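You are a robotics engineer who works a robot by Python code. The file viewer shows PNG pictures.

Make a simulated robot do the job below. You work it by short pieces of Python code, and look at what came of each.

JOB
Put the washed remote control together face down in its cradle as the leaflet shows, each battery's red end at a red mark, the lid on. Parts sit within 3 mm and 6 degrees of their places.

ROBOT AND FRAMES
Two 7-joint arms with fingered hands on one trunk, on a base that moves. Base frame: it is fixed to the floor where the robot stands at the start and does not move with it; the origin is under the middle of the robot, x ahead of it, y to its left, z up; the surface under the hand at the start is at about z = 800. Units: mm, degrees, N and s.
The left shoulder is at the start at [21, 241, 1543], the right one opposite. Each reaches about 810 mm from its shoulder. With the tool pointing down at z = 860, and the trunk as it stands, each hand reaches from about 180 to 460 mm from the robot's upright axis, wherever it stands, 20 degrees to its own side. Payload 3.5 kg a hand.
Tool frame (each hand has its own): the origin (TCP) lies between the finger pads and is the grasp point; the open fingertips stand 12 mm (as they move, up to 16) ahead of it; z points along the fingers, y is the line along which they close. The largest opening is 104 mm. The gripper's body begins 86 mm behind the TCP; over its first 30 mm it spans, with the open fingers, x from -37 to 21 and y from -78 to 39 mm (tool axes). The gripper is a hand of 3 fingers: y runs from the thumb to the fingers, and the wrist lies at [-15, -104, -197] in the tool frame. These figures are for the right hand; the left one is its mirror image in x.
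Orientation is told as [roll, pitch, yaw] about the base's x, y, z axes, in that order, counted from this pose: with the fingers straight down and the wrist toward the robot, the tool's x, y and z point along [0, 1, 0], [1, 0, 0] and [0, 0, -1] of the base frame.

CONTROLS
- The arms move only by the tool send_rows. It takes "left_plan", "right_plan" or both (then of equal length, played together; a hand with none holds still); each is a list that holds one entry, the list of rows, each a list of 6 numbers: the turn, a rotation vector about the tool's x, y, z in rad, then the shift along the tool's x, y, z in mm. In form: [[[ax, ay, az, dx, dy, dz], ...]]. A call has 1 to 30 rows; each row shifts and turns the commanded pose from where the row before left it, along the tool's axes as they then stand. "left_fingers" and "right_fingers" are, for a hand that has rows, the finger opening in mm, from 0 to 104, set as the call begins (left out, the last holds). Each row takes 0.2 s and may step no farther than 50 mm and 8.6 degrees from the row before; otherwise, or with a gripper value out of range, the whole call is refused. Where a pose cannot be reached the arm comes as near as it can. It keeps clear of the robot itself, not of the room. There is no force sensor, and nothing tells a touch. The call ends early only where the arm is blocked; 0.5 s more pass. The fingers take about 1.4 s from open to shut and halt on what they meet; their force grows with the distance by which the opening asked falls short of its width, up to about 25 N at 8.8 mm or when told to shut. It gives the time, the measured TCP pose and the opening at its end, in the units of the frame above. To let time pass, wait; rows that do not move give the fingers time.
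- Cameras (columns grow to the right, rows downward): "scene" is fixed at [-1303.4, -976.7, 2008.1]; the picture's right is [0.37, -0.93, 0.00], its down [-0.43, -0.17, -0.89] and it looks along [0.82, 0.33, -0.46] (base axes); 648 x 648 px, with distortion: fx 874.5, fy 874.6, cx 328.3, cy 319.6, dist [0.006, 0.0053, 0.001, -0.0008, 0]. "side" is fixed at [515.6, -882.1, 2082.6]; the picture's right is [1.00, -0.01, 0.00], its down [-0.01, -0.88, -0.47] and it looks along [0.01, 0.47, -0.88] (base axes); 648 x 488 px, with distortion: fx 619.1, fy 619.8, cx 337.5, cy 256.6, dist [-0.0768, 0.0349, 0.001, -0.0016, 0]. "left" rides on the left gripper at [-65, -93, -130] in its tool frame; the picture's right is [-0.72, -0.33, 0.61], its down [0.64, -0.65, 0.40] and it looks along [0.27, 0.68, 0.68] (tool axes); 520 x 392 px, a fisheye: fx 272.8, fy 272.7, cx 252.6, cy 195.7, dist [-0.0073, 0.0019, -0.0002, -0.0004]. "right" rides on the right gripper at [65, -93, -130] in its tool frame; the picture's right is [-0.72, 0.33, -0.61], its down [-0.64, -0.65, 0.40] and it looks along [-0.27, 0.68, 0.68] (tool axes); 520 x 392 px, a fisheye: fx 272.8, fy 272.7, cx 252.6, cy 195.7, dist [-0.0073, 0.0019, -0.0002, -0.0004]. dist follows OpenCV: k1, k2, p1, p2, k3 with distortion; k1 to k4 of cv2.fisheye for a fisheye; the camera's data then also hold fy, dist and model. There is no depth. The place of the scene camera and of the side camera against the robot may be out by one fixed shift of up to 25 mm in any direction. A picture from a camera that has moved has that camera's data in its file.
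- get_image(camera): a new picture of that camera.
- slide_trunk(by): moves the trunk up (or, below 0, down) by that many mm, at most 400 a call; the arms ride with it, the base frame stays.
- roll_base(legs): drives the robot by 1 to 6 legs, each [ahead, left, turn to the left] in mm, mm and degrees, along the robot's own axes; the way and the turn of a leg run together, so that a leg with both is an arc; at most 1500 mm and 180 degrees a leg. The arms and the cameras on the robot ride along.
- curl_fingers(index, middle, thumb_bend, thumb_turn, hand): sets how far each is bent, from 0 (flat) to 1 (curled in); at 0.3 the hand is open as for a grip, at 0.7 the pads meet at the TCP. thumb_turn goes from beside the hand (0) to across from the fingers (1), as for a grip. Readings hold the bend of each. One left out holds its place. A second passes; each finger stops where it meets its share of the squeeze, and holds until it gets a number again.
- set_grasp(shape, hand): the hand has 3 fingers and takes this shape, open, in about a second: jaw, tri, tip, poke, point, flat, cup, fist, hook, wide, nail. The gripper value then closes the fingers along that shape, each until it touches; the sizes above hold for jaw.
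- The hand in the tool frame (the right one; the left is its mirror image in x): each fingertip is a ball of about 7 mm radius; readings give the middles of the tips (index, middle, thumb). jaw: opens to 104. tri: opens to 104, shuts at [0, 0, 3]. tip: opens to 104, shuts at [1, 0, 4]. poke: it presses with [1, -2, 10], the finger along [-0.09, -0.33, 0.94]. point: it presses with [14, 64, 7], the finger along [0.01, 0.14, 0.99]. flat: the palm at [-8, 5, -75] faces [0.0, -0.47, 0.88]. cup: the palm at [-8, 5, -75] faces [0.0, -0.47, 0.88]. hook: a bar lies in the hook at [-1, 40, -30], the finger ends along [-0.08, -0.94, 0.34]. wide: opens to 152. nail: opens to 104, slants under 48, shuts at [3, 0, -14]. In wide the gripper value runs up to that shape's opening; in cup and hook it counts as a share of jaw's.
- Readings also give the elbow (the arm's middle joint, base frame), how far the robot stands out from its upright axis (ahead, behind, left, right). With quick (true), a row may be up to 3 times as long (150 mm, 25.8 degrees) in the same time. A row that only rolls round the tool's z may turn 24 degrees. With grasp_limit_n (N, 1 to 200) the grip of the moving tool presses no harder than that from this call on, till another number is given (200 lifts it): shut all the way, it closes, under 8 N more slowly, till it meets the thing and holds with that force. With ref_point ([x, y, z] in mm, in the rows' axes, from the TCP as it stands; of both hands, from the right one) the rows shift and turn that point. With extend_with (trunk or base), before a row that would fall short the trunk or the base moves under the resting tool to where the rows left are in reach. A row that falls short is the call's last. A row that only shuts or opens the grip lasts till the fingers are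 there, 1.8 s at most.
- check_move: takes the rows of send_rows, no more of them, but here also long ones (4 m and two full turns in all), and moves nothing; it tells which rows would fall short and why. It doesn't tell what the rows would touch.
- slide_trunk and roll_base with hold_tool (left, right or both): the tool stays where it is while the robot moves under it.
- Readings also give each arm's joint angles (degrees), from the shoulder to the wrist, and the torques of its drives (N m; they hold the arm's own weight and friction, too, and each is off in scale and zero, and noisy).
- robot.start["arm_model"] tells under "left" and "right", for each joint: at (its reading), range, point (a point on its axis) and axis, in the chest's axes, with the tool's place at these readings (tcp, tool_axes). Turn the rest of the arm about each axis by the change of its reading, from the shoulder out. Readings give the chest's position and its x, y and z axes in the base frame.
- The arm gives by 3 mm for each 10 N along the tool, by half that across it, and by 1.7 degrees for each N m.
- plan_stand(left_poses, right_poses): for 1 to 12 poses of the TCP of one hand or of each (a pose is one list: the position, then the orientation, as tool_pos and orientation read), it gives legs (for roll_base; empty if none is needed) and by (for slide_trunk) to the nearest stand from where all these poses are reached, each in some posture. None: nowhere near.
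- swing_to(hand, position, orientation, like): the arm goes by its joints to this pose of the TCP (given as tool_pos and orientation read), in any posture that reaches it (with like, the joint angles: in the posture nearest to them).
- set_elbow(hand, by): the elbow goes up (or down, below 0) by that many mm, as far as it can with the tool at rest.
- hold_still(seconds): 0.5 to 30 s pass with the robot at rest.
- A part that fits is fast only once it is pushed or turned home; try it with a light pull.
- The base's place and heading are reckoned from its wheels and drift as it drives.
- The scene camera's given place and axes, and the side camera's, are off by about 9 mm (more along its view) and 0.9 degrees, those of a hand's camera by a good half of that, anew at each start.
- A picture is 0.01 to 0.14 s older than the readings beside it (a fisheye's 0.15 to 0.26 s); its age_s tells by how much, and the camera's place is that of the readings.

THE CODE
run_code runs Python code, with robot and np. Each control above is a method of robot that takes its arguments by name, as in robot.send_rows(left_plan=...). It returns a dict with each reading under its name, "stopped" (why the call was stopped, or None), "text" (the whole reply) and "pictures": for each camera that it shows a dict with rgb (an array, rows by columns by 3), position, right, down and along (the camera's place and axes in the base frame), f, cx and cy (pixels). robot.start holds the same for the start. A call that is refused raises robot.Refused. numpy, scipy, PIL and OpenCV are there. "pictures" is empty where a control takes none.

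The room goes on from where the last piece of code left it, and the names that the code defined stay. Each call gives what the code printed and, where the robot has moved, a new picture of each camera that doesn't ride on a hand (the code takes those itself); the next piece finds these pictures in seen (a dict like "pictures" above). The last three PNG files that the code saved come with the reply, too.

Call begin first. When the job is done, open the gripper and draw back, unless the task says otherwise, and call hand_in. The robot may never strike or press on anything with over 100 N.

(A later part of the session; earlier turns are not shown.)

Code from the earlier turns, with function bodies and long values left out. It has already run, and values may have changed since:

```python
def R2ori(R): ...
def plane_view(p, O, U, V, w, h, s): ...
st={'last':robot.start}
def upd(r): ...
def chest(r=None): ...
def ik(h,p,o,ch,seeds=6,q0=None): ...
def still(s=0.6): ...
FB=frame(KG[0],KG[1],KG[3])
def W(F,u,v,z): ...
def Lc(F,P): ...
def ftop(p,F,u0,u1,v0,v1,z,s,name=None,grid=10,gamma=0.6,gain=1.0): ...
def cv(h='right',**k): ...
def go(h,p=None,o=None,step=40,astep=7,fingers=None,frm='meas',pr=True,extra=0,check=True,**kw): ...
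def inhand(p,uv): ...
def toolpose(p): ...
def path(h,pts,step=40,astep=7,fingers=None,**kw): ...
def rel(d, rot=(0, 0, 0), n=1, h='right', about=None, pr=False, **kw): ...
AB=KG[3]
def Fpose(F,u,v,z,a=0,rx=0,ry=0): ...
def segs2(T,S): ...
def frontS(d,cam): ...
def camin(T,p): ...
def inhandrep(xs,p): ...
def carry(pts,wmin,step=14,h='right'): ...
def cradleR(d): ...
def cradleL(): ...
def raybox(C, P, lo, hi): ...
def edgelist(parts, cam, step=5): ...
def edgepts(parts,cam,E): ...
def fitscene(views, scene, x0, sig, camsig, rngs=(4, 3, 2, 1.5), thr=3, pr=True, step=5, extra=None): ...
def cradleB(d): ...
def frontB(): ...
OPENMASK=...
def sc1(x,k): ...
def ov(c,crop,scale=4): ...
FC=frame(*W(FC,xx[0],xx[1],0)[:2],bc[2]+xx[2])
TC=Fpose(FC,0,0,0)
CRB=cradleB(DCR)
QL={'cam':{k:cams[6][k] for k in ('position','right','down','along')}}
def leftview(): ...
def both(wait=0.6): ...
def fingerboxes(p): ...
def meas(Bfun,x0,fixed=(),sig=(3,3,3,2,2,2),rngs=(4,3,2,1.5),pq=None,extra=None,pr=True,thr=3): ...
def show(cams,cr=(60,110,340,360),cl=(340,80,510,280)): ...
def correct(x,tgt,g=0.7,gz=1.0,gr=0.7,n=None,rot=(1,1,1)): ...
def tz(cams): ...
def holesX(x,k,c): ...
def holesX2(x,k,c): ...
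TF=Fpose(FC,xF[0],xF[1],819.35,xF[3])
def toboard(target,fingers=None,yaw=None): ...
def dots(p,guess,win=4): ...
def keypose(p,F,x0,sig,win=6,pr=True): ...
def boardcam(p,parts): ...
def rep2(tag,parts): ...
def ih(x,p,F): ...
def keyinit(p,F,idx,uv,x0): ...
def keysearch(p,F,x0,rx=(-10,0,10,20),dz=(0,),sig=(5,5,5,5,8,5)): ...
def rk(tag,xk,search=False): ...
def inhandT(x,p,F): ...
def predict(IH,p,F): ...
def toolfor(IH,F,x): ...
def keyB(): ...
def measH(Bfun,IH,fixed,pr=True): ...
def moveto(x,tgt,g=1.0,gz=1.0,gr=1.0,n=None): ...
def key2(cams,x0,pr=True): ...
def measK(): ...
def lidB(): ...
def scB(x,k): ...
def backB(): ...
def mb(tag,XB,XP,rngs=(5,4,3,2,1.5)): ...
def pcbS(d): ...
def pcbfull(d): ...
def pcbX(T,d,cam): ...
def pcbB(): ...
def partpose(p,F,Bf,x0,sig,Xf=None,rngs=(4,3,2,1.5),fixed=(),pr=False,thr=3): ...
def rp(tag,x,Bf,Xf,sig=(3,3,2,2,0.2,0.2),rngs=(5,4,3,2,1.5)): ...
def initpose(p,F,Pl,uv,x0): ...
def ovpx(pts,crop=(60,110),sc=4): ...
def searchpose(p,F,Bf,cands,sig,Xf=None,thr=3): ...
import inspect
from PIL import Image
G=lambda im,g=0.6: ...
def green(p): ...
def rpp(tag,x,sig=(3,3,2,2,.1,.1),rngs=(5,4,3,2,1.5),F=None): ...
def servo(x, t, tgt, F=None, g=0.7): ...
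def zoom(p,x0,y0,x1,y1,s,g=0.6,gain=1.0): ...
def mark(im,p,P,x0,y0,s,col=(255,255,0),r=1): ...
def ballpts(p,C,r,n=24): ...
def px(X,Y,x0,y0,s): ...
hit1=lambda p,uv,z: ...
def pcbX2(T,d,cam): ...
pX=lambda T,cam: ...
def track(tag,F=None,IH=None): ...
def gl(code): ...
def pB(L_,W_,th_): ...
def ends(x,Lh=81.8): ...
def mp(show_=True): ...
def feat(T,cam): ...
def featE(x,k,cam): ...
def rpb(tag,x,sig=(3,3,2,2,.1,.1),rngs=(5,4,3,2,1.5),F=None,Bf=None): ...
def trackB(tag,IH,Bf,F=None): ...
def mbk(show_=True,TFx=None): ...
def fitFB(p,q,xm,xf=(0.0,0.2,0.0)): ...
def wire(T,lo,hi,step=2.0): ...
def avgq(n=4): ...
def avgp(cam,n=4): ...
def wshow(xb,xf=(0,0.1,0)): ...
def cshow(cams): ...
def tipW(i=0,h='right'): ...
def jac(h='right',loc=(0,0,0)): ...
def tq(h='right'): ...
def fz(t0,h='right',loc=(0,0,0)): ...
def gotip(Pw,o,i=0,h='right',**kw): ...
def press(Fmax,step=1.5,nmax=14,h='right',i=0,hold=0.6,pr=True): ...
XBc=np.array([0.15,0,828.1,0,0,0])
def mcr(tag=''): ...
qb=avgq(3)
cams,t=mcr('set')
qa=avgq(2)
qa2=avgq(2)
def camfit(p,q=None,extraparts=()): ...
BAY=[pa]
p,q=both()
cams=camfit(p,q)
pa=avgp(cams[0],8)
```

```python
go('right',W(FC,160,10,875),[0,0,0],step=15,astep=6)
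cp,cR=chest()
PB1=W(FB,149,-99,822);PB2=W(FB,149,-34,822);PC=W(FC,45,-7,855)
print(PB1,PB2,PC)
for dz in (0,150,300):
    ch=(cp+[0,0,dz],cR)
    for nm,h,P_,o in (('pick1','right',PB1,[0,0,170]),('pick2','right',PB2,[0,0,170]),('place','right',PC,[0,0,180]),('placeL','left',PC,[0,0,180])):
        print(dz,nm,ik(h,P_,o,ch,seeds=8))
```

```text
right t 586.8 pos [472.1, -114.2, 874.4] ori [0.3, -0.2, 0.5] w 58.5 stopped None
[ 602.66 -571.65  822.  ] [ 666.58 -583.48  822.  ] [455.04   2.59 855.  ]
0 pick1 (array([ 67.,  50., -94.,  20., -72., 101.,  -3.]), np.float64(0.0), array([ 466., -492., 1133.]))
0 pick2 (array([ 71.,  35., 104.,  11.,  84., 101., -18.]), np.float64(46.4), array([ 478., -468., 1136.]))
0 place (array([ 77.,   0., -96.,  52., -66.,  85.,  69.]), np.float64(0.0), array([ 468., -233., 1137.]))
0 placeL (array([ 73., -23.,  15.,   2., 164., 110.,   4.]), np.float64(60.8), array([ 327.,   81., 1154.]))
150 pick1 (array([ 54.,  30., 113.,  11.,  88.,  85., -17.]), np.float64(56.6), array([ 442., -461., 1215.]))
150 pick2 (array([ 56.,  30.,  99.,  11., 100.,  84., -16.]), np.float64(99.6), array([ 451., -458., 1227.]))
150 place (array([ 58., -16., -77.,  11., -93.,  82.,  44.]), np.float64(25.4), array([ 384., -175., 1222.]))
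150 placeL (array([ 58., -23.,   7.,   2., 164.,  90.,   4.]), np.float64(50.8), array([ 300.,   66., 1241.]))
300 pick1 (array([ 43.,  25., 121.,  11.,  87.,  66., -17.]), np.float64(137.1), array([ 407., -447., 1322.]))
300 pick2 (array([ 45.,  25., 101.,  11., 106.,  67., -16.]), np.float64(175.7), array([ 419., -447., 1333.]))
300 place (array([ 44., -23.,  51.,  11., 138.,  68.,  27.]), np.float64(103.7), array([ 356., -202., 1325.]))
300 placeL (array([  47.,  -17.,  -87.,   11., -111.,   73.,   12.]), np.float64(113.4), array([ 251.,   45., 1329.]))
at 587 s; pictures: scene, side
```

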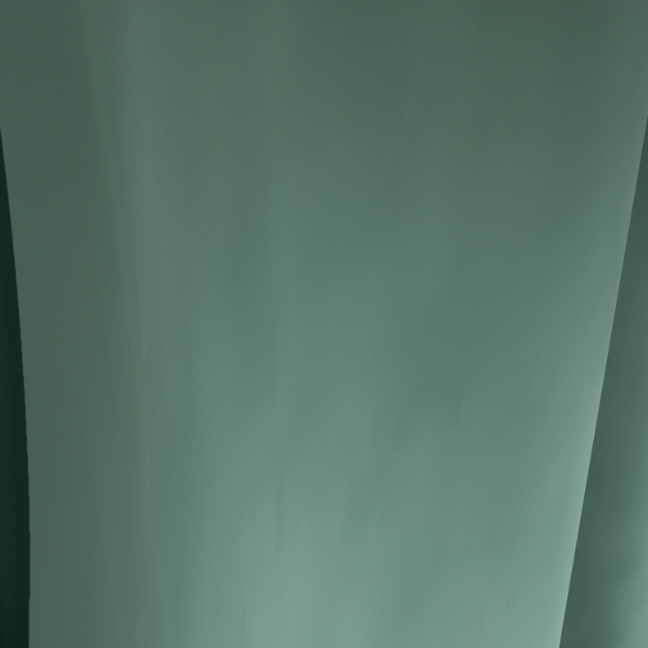

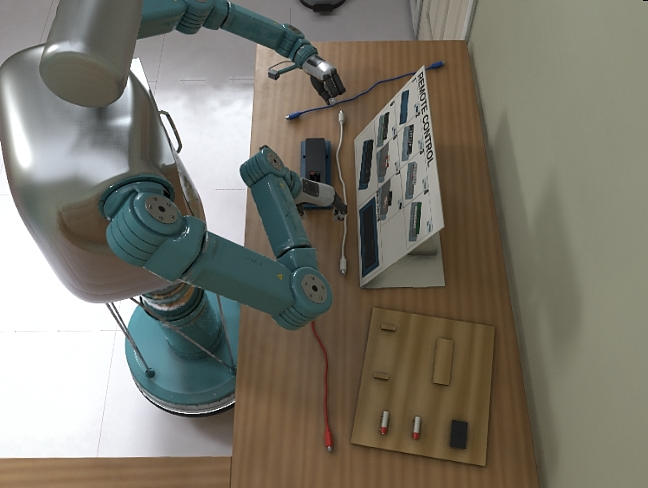

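```python
go('right',[470,-90,935],[0,-10,0],step=20,astep=6)
p=cv(keep=False);pa=avgp(p,5)
Image.fromarray(zoom(pa,0,0,520,392,2,0.8)).save('a.png')
o_=np.array([572,159,801.]);e1=np.array([0,-1,0.]);top=np.array([734,159,1049.]);e2=(o_-top)/np.linalg.norm(o_-top)
im=plane_view(pa,top,e1,e2,424,296,3)
Image.fromarray(G(im,0.8)).save('b.png')
```

```text
right t 588.1 pos [471.0, -88.4, 935.6] ori [0.0, -9.9, -0.4] w 58.5 stopped None
at 589 s; pictures: scene, side, a.png, b.png
```

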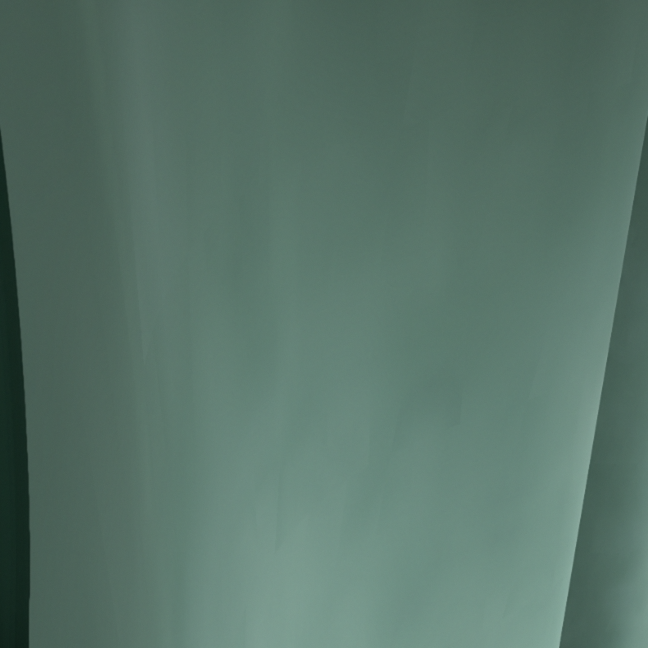

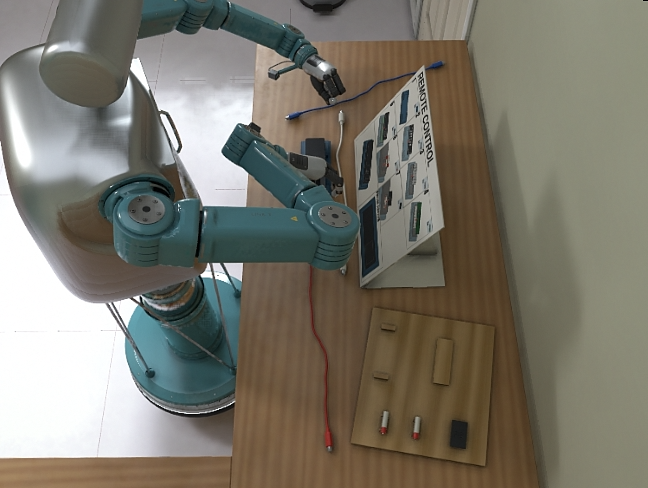

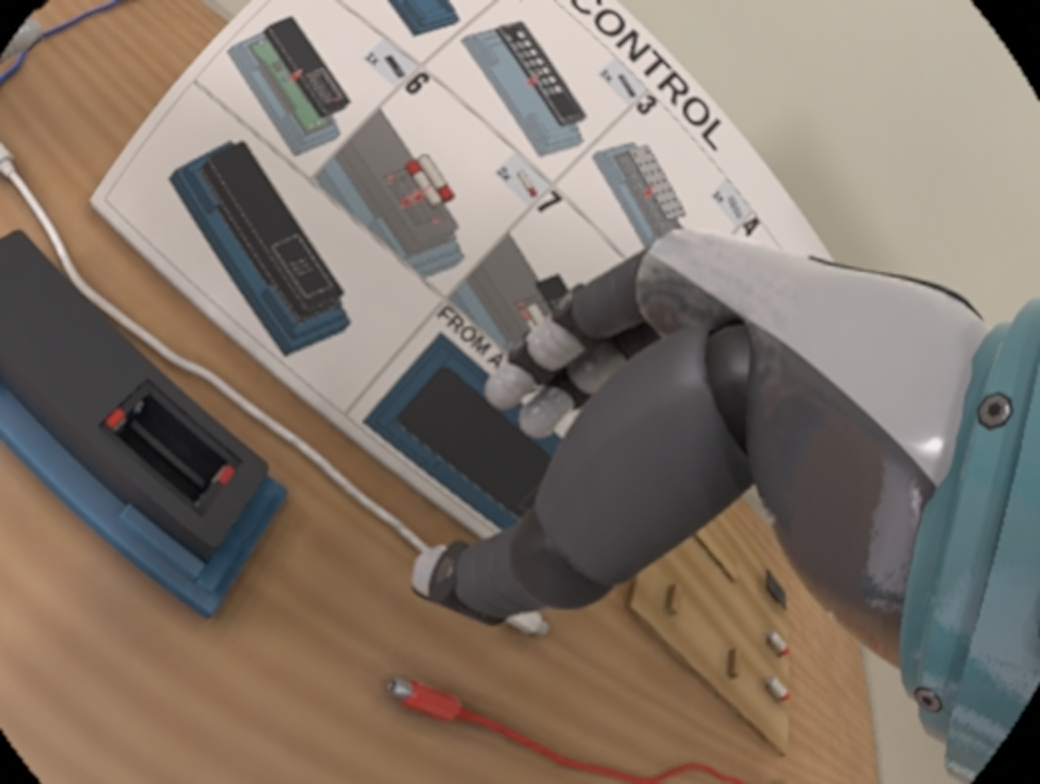

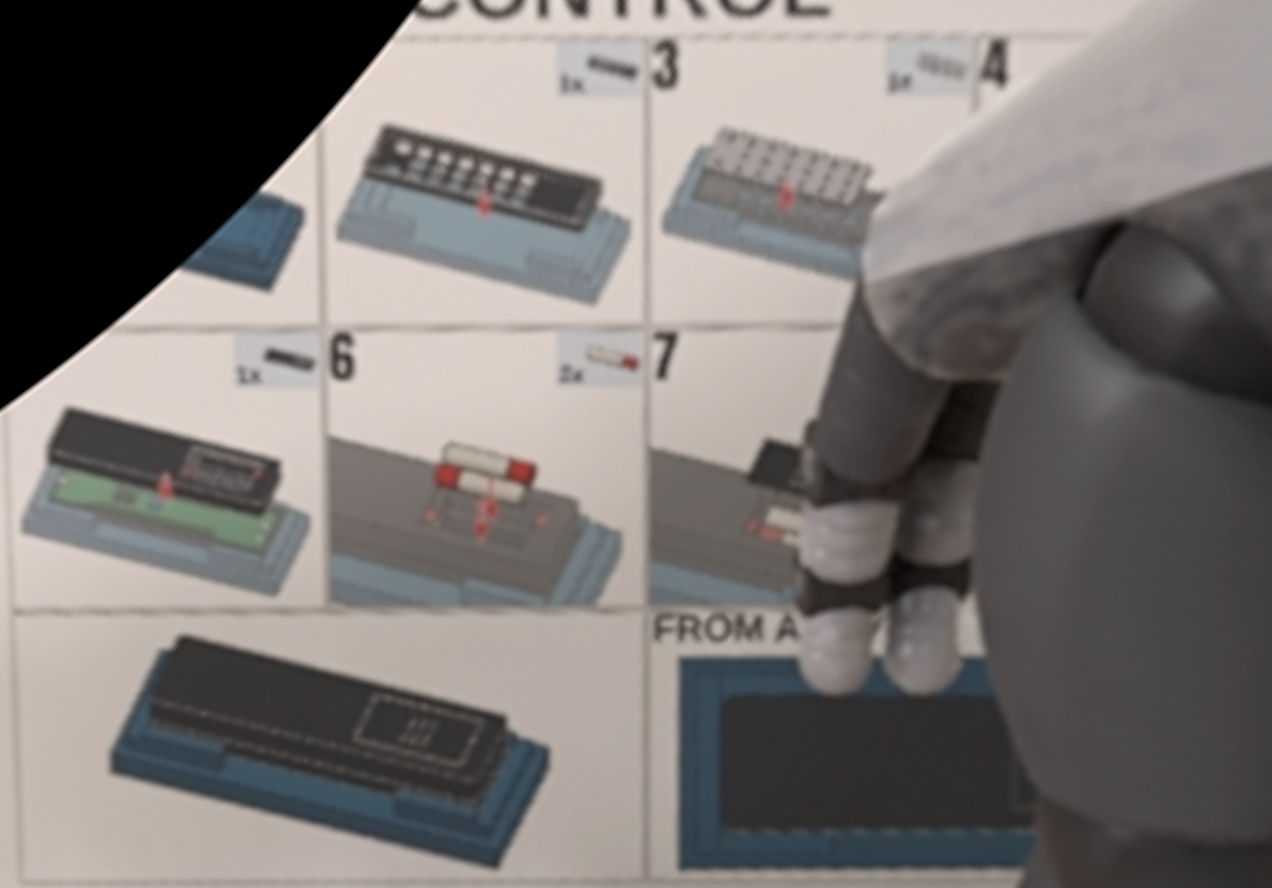

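```python
path('right',[([505,-250,880],[0,0,0]),([540,-420,875],[0,0,-3]),(W(FB,205,-50,852),[0,0,AB])])
print(st['last']['right_joint angles'])
p=cv(keep=False);pa=avgp(p,5);BV=[pa]
Image.fromarray(zoom(pa,40,80,300,340,4,0.7)).save('a.png')
ftop(pa,FB,110,190,-120,-10,818,9,'b.png',grid=5,gamma=0.7)
```

```text
right t 592.3 pos [644.0, -637.5, 852.5] ori [0.0, 0.0, -10.1] w 58.5 stopped None
[73.8, 94.9, -108.5, 86.1, 54.9, -18.8, 56.0]
at 593 s; pictures: scene, side, a.png, b.png
```

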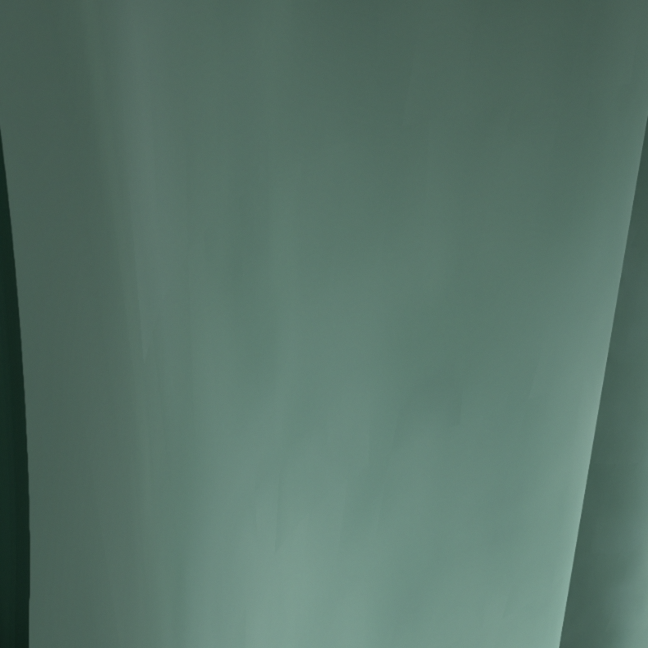

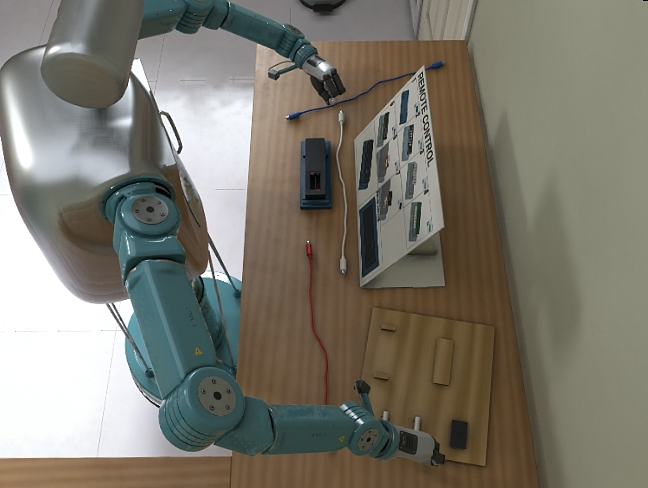

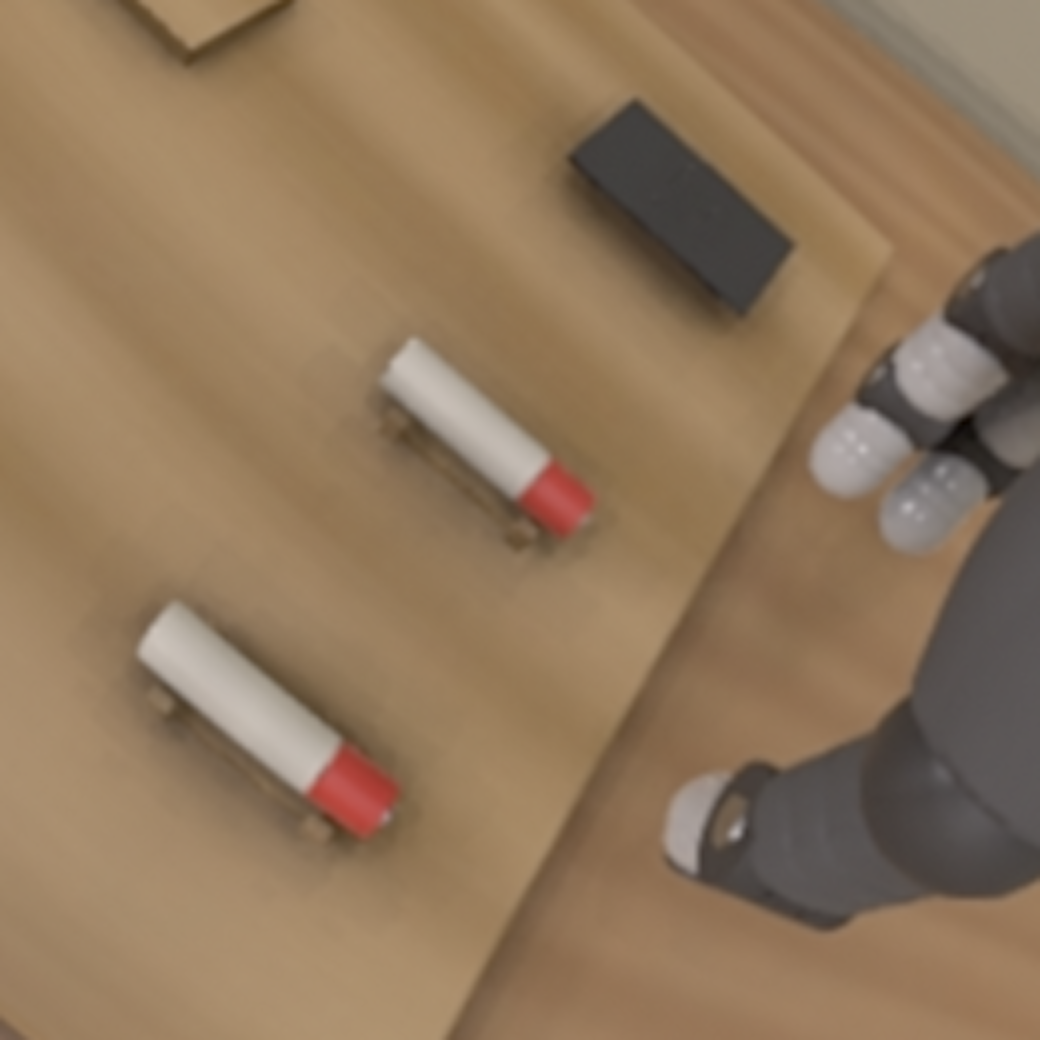

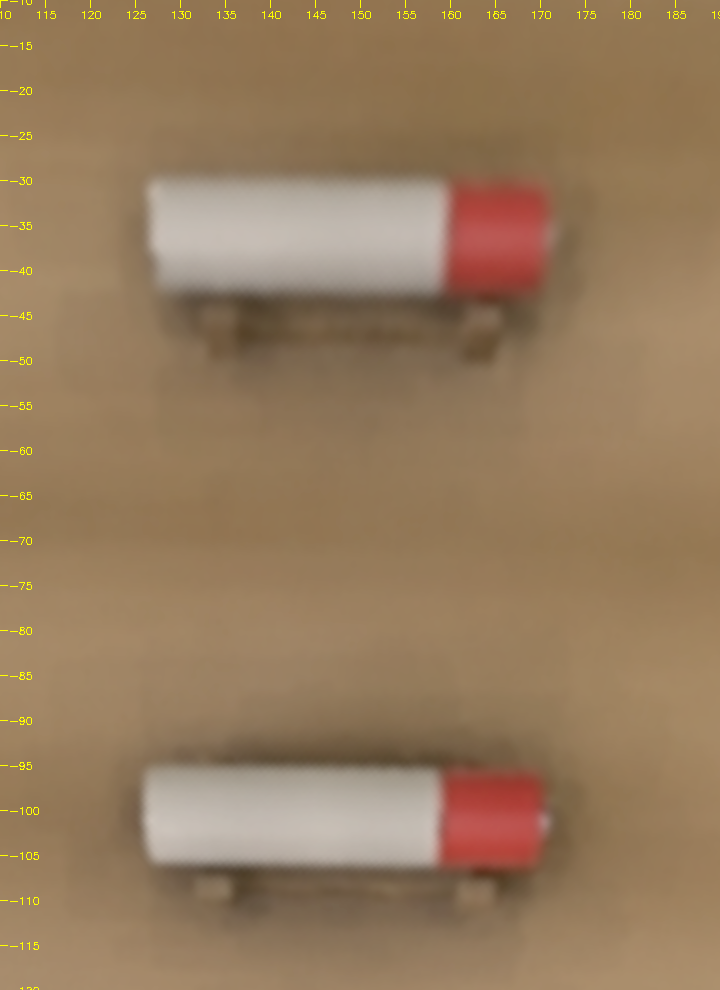

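```python
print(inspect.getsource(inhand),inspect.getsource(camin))
BAT=dict(r=5.25,L=43.6,b=10.9)
def cylE(T,campos,d=None,xr=(-30,30),endL=True,endR=True,band=True,cam0=None):
    d=d or BAT;r,L_,b=d['r'],d['L'],d['b']
    c=T[1].T@(campos-T[0]);rho=np.hypot(c[1],c[2]);a0=np.arctan2(c[2],c[1]);da=np.arccos(r/rho)
    Pl=[];Dl=[]
    xs=[x_ for x_ in np.arange(-19.5,20,2.0) if xr[0]<=x_<=xr[1]]
    for s in (1,-1):
        for x_ in xs: Pl.append([x_,r*np.cos(a0+s*da),r*np.sin(a0+s*da)]);Dl.append([1,0,0])
    c0=c if cam0 is None else cam0
    def arc(x_,mid,half,n):
        for a in mid+np.linspace(-half,half,n): Pl.append([x_,r*np.cos(a),r*np.sin(a)]);Dl.append([0,-np.sin(a),np.cos(a)])
    if endL: arc(-L_/2,a0+(np.pi if c0[0]<-21.8 else 0),0.9,7)
    if endR:
        m=a0+(np.pi if c0[0]>21.8 else 0);arc(L_/2,m+0.75,0.2,3);arc(L_/2,m-0.75,0.2,3)
    if band: arc(b,a0,0.8,7)
    return T[0]+np.array(Pl)@T[1].T,np.array(Dl,float)@T[1].T
go('right',W(FB,190,10,858),[0,8,AB],step=15)
p=cv(keep=False);BV.append(avgp(p,5))
go('right',W(FB,215,-90,850),[0,0,AB],step=15)
p=cv(keep=False);BV.append(avgp(p,5))
for v_ in BV: v_['mask']=OPENMASK
def bex(x,k,cam):
    d=dict(r=x[8],L=x[9],b=x[10]);o=[]
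    for j in (0,1):
        T=Fpose(FB,x[4*j],x[4*j+1],x[4*j+2],x[4*j+3]);T0=Fpose(FB,148.4,(-36,-101)[j],818,0)
        o.append(cylE(T,cam['position'],d,cam0=T0[1].T@(cam['position']-T0[0])))
    return np.vstack([a for a,b in o]),np.vstack([b for a,b in o])
DUM=[(Fpose(FB,0,0,0),[((-5,-5,-5),(5,5,5),0,1)])]
xb,cc=fitscene(BV,lambda x,k:DUM,[148.4,-36,818,-0.5,148,-100.8,818,-0.5,5.25,43.6,10.9],[2,2,2,2,2,2,2,2,.5,1,1],[(0.08,0.8)]*3,rngs=(4,3,2,1.5),extra=bex)
Image.fromarray(np.hstack([ov(c_,(50,130,230,330),3) for c_ in cc[:2]])).save('a.png');Image.fromarray(ov(cc[2],(50,100,230,300),4)).save('b.png')
```

```text
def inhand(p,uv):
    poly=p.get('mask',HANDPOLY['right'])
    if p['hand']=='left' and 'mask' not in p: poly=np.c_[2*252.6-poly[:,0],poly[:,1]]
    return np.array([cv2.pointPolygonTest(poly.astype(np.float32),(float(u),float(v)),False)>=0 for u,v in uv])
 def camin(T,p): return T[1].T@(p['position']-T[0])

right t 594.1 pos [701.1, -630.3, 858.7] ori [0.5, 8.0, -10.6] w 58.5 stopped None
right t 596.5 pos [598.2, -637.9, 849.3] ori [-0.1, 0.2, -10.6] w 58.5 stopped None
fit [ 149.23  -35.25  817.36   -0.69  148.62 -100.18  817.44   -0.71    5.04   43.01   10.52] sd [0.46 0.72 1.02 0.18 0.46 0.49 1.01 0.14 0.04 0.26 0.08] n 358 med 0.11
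at 597 s; pictures: scene, side, a.png, b.png
```

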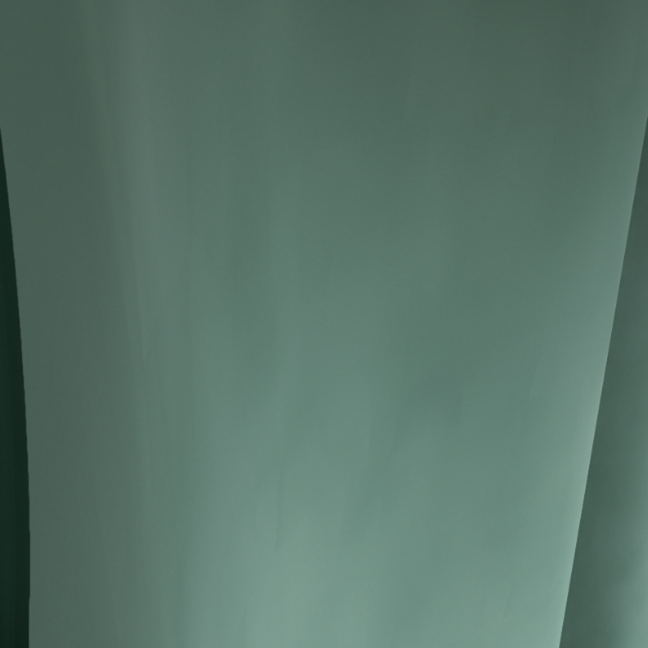

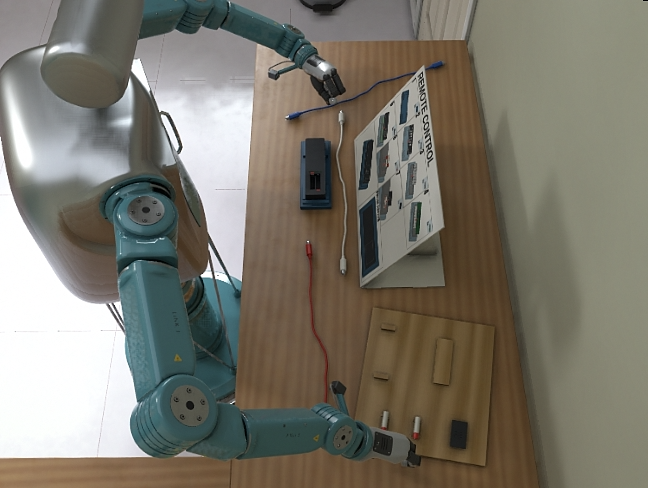

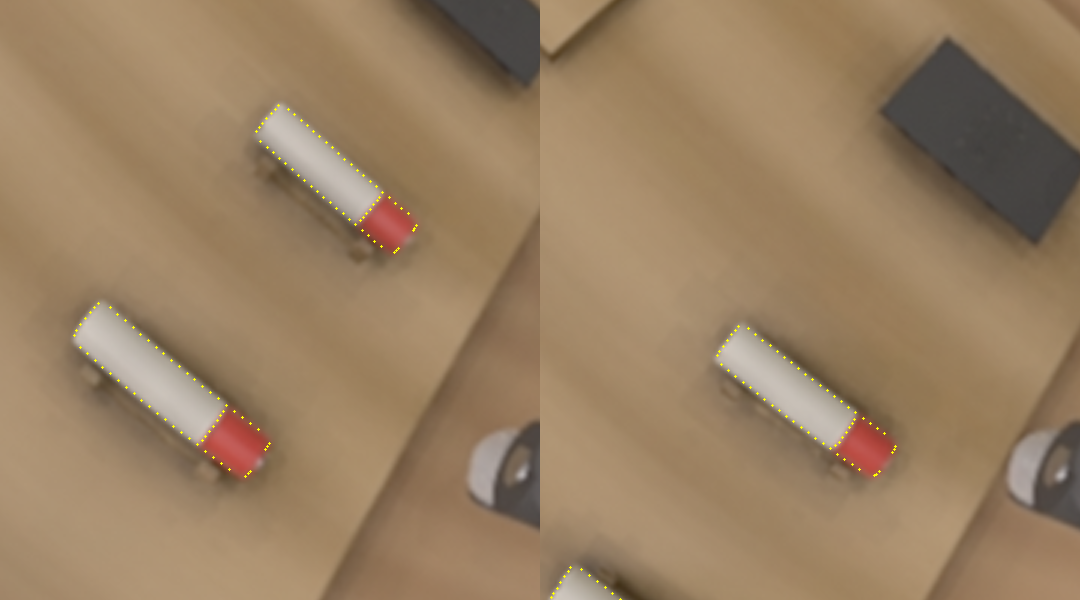

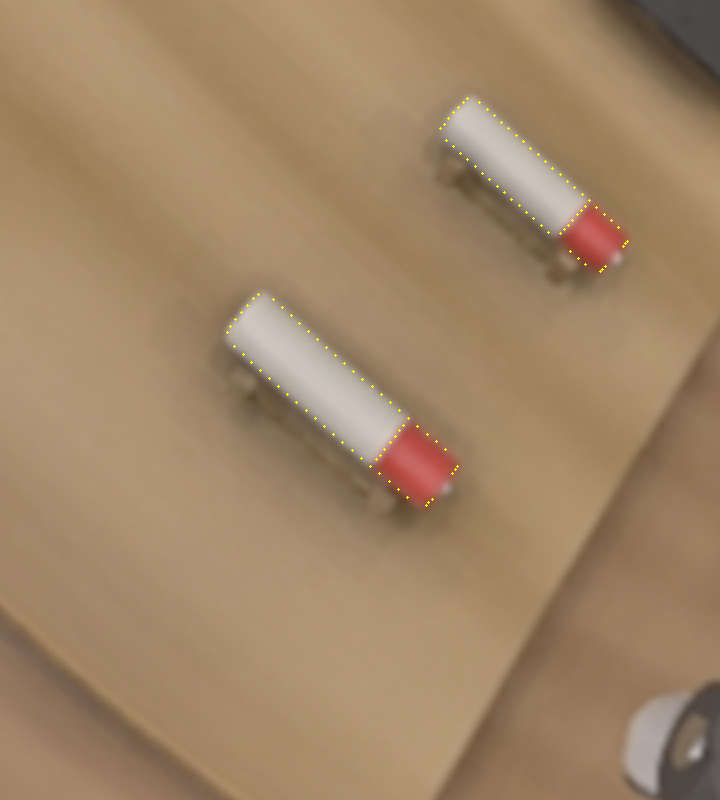

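```python
BAT=dict(r=5.05,L=43.0,b=10.5)
XA=np.array([149.2,-35.3,817.5,-0.7,0,0]);XA2=np.array([148.6,-100.2,817.5,-0.7,0,0])
upd(robot.curl_fingers(index=0.605,middle=0.607,thumb_bend=0.625,hand='right'));still(0.5)
print(st['last']['right_fingertips'],st['last']['right_width'])
go('right',W(FB,147.2,-35.3,845),[0,0,AB-0.7],step=15)
p=cv(keep=False)
im=zoom(p,150,160,330,330,6,0.7)
for xx_ in (XA,XA2): mark(im,p,cylE(Fpose(FB,*xx_),p['position'])[0],150,160,6)
Image.fromarray(im).save('a.png');print(st['last']['right_joint angles'])
```

```text
[[5.6, 19.6, 3.4], [-11.2, 19.9, 4.4], [0.6, -18.3, 2.9]] 24.4
right t 600.2 pos [665.6, -581.8, 846.6] ori [0.1, -0.1, -11.2] w 24.5 stopped None
[81.7, 89.2, -114.3, 89.7, 43.2, -26.9, 71.2]
at 601 s; pictures: scene, side, a.png
```

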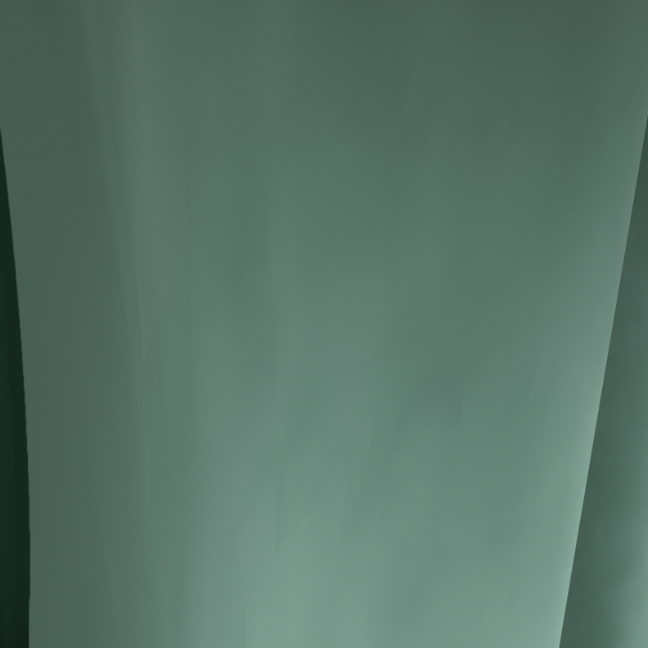

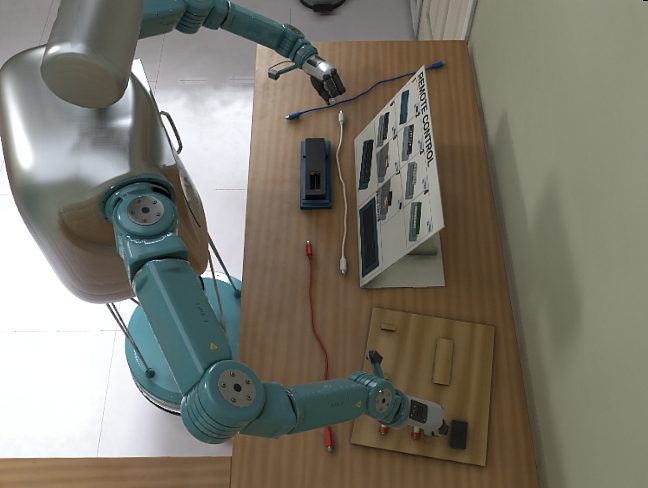

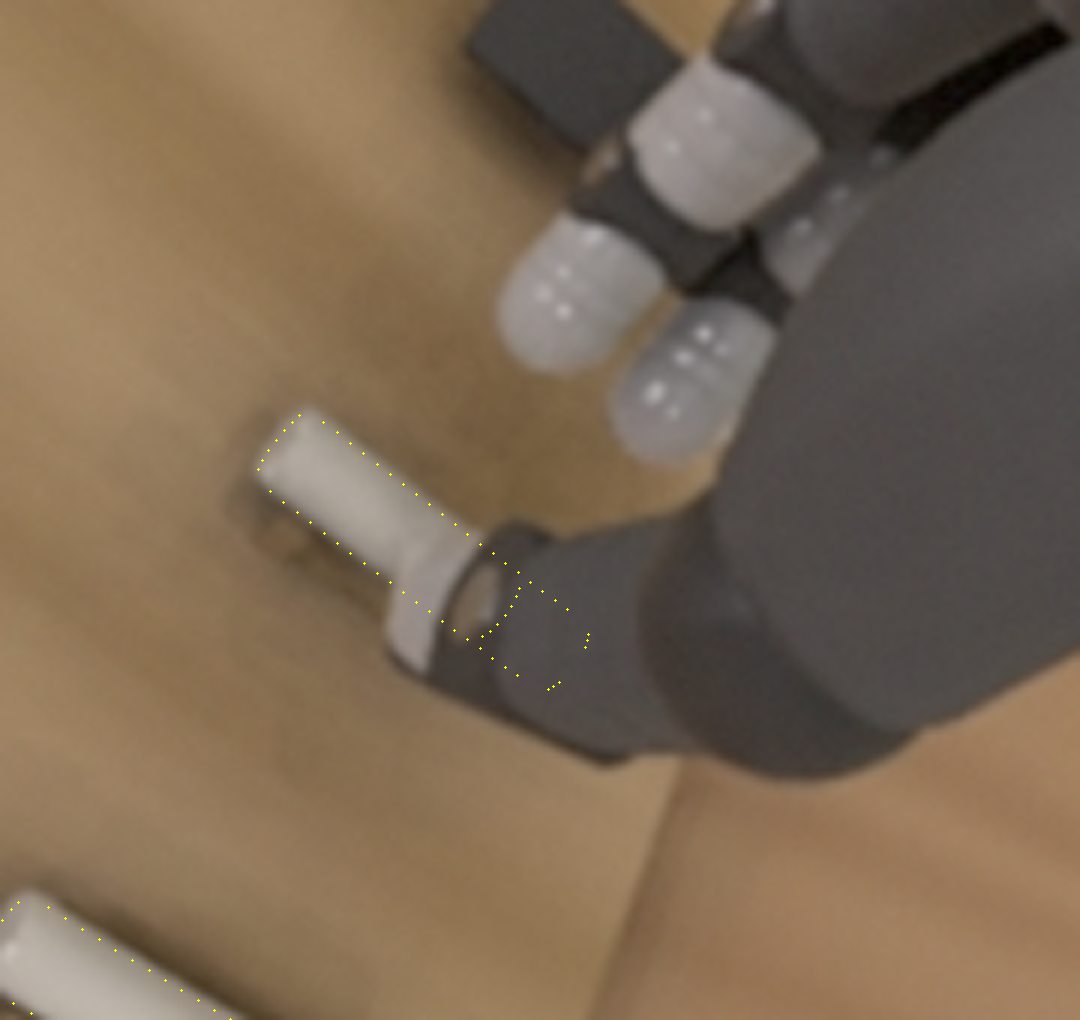

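```python
NOM=np.array([[600,0],[601,0],[601,1.]])
def rpa(tag,Xs,j=0,xr=(-30,-6),opts=None):
    p=cv(keep=False);p['mask']=NOM
    Ts=[Fpose(FB,*x_) for x_ in Xs]
    def ex(x,k,cam):
        o=[]
        for i,T in enumerate(Ts):
            c0=T[1].T@(p['position']-T[0])
            kw=(opts or {}).get(i) or (dict(xr=xr,endR=False,band=False) if i==j else {})
            o.append(cylE(T,cam['position'],cam0=c0,**kw))
        return np.vstack([a for a,b in o]),np.vstack([b for a,b in o])
    _,cc=fitscene([p],lambda x,k:DUM,np.zeros(0),np.zeros(0),[(0.06,1.0)],rngs=(4,3,2,1.5),extra=ex,pr=False)
    c=cc[0];P_,R_=toolpose(c);T=Ts[j];t=(P_+np.array(st['last']['right_fingertips'])@R_.T-T[0])@T[1]
    print(tag,'dx',c['dx'][3:],'z read',st['last']['right_tool_pos'][2],'tool',Lc(FB,P_),R2ori(R_),'w',st['last']['right_width'],'tq',st['last']['right_joint torques'][:2],'\n   thumb',t[2],'idx',t[0],'mid',t[1]);return c,t
c,t=rpa('above',[XA,XA2])
servo(XA,t,(-2,-0.3,12),g=0.7)
c,t=rpa('z12',[XA,XA2])
servo(XA,t,(-2,-0.3,5.5),g=0.6)
c,t=rpa('z5',[XA,XA2])
Image.fromarray(ov(c,(130,160,330,380),5)).save('a.png')
```

```text
above dx [ 0.27  0.41 -0.4 ] z read 846.6 tool [148.44 -35.23 846.96] [  0.1   -0.03 -11.2 ] w 24.5 tq [4.5, 4.17] 
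   thumb [ -1.37 -18.24  26.56] idx [-6.36 19.66 26.08] mid [10.44 19.96 25.05]
z12 dx [ 0.71 -0.21  0.29] z read 832.7 tool [148.31 -36.45 832.51] [  0.03  -0.09 -11.16] w 24.5 tq [4.32, 5.4] 
   thumb [ -1.47 -19.45  12.09] idx [-6.48 18.44 11.65] mid [10.32 18.75 10.64]
z5 dx [-1.02  0.48  0.81] z read 825.6 tool [147.65 -35.76 825.81] [  0.1   -0.08 -11.11] w 24.5 tq [4.73, 5.88] 
   thumb [ -2.13 -18.77   5.39] idx [-7.18 19.12  4.94] mid [ 9.61 19.45  3.91]
at 605 s; pictures: scene, side, a.png
```

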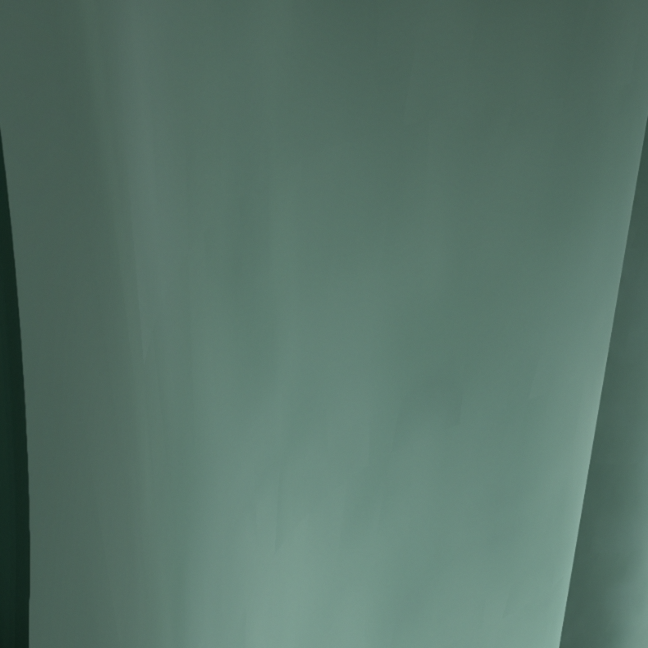

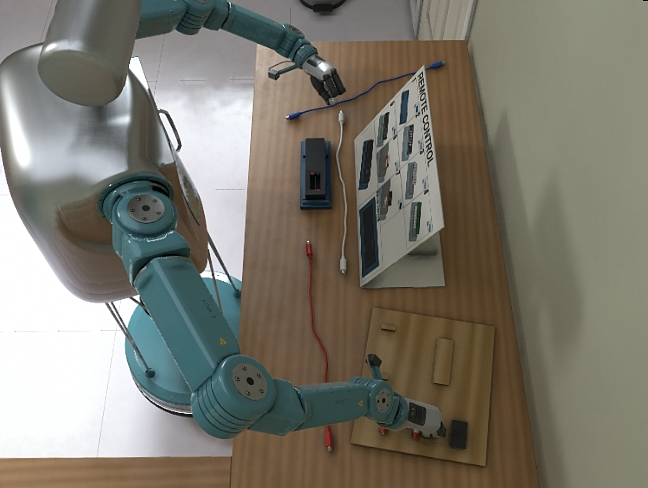

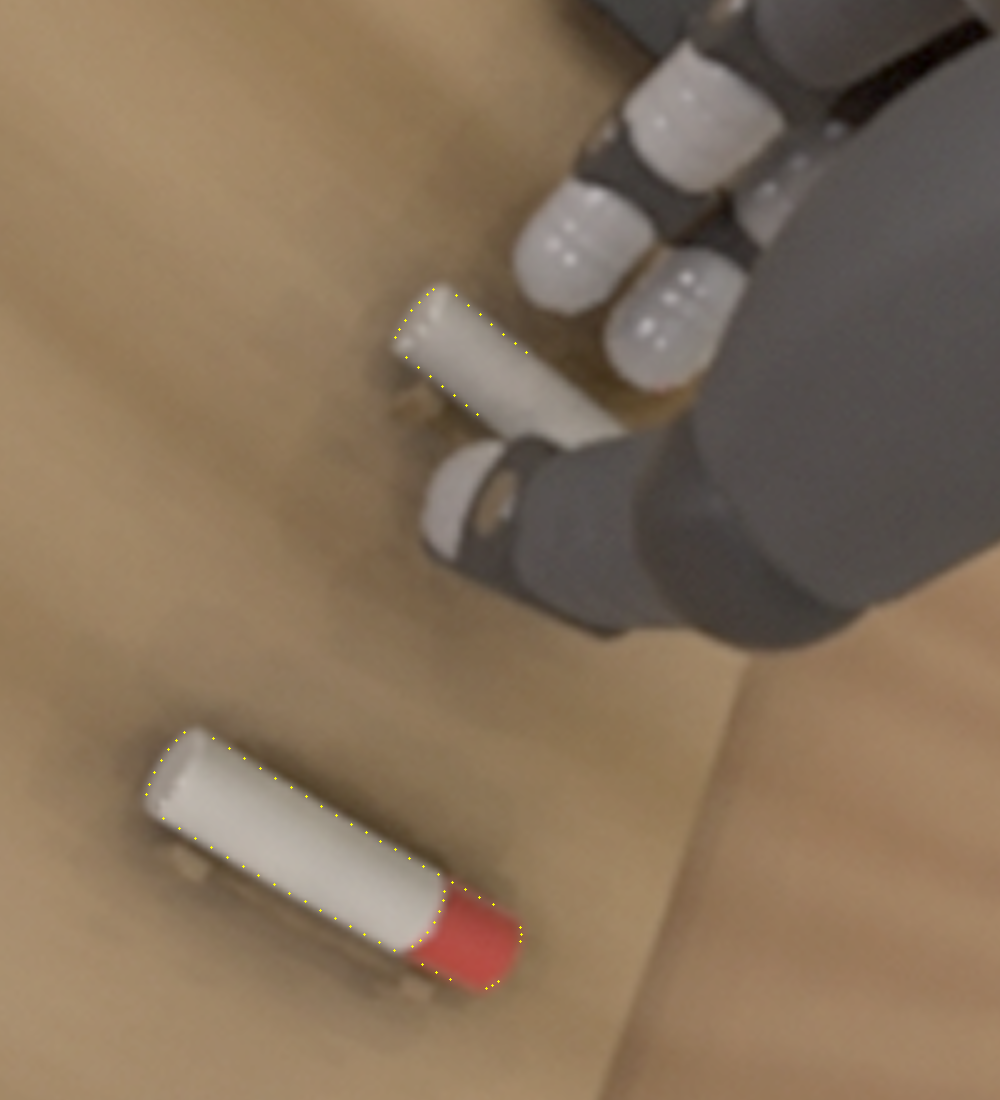

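```python
servo(XA,t,(-2,-0.3,2.0),g=0.5)
c,t=rpa('z2',[XA,XA2])
upd(robot.curl_fingers(index=0.655,middle=0.657,thumb_bend=0.668,hand='right'));print(st['last']['right_fingertips'])
c,t=rpa('touch',[XA,XA2],xr=(-30,-11))
im1=ov(c,(180,180,290,290),6)
upd(robot.curl_fingers(index=0.68,middle=0.682,thumb_bend=0.692,hand='right'));print(st['last']['right_fingertips'])
still(0.6)
c,t=rpa('squeeze',[XA,XA2],xr=(-30,-11))
Image.fromarray(np.hstack([im1,ov(c,(180,180,290,290),6)])).save('a.png')
```

```text
z2 dx [-1.01  1.06  1.03] z read 822.1 tool [147.93 -35.9  822.68] [ -0.04  -0.01 -11.17] w 24.5 tq [4.64, 5.41] 
   thumb [ -1.85 -18.91   2.28] idx [-6.86 18.98  1.78] mid [ 9.94 19.29  0.8 ]
[[5.9, 12.7, 4.1], [-11.2, 12.7, 3.7], [2.3, -13.7, 3.5]]
touch dx [-1.    0.81  0.76] z read 822.1 tool [147.68 -35.9  822.98] [ -0.03  -0.02 -11.16] w 12.4 tq [4.61, 5.82] 
   thumb [ -3.81 -14.32   1.97] idx [-7.42 12.08  1.38] mid [ 9.68 12.09  1.79]
[[6.5, 9.5, 3.3], [-10.8, 8.7, 2.5], [-0.1, -10.9, 3.6]]
squeeze dx [-0.59 -0.72 -2.56] z read 823.2 tool [145.33 -36.78 827.4 ] [  0.15  -0.22 -11.05] w 7.0 tq [3.31, 5.29] 
   thumb [ -2.23 -12.51   6.65] idx [-9.99  8.37  5.55] mid [9.12 6.42 5.49]
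at 610 s; pictures: scene, side, a.png
```

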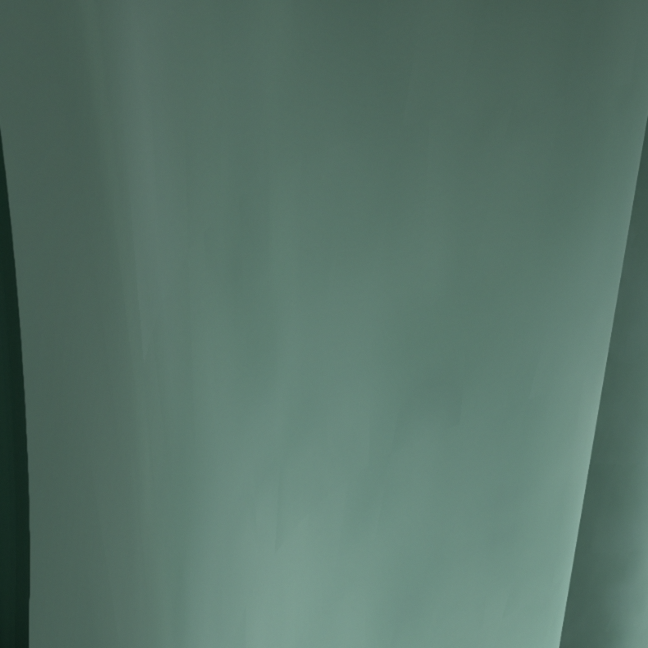

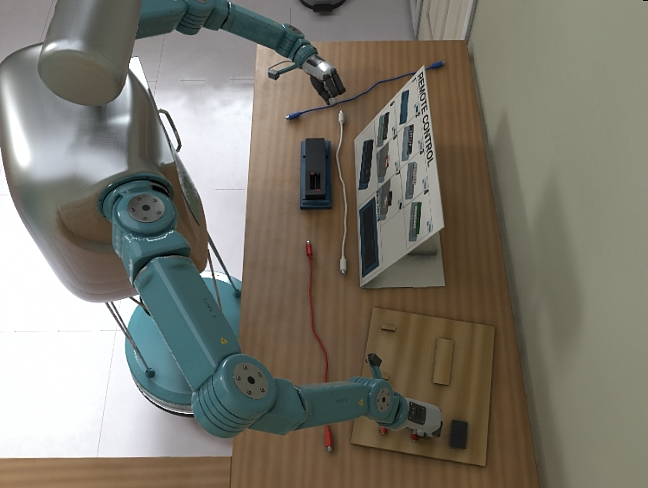

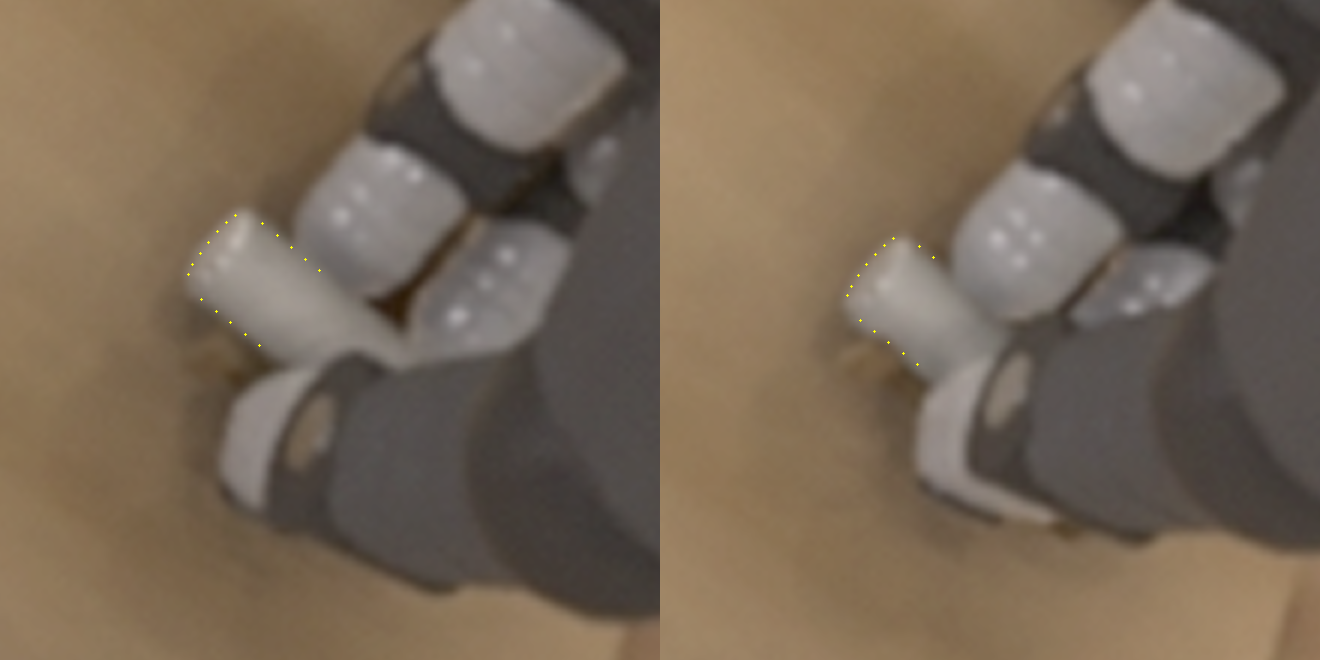

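```python
upd(robot.curl_fingers(index=0.62,middle=0.622,thumb_bend=0.635,hand='right'));print(st['last']['right_fingertips'])
c,t=rpa('open',[XA,XA2],xr=(-30,-8))
Image.fromarray(ov(c,(130,160,330,380),5)).save('a.png')
```

```text
[[5.7, 17.0, 3.9], [-11.2, 18.1, 3.3], [-0.8, -17.4, 3.5]]
open dx [-0.57 -0.2  -0.56] z read 823.0 tool [147.13 -36.27 823.8 ] [  0.17  -0.19 -11.14] w 20.1 tq [4.55, 5.66] 
   thumb [ -1.25 -18.38   2.74] idx [-7.78 16.01  2.47] mid [ 9.12 17.13  3.02]
at 611 s; pictures: scene, side, a.png
```

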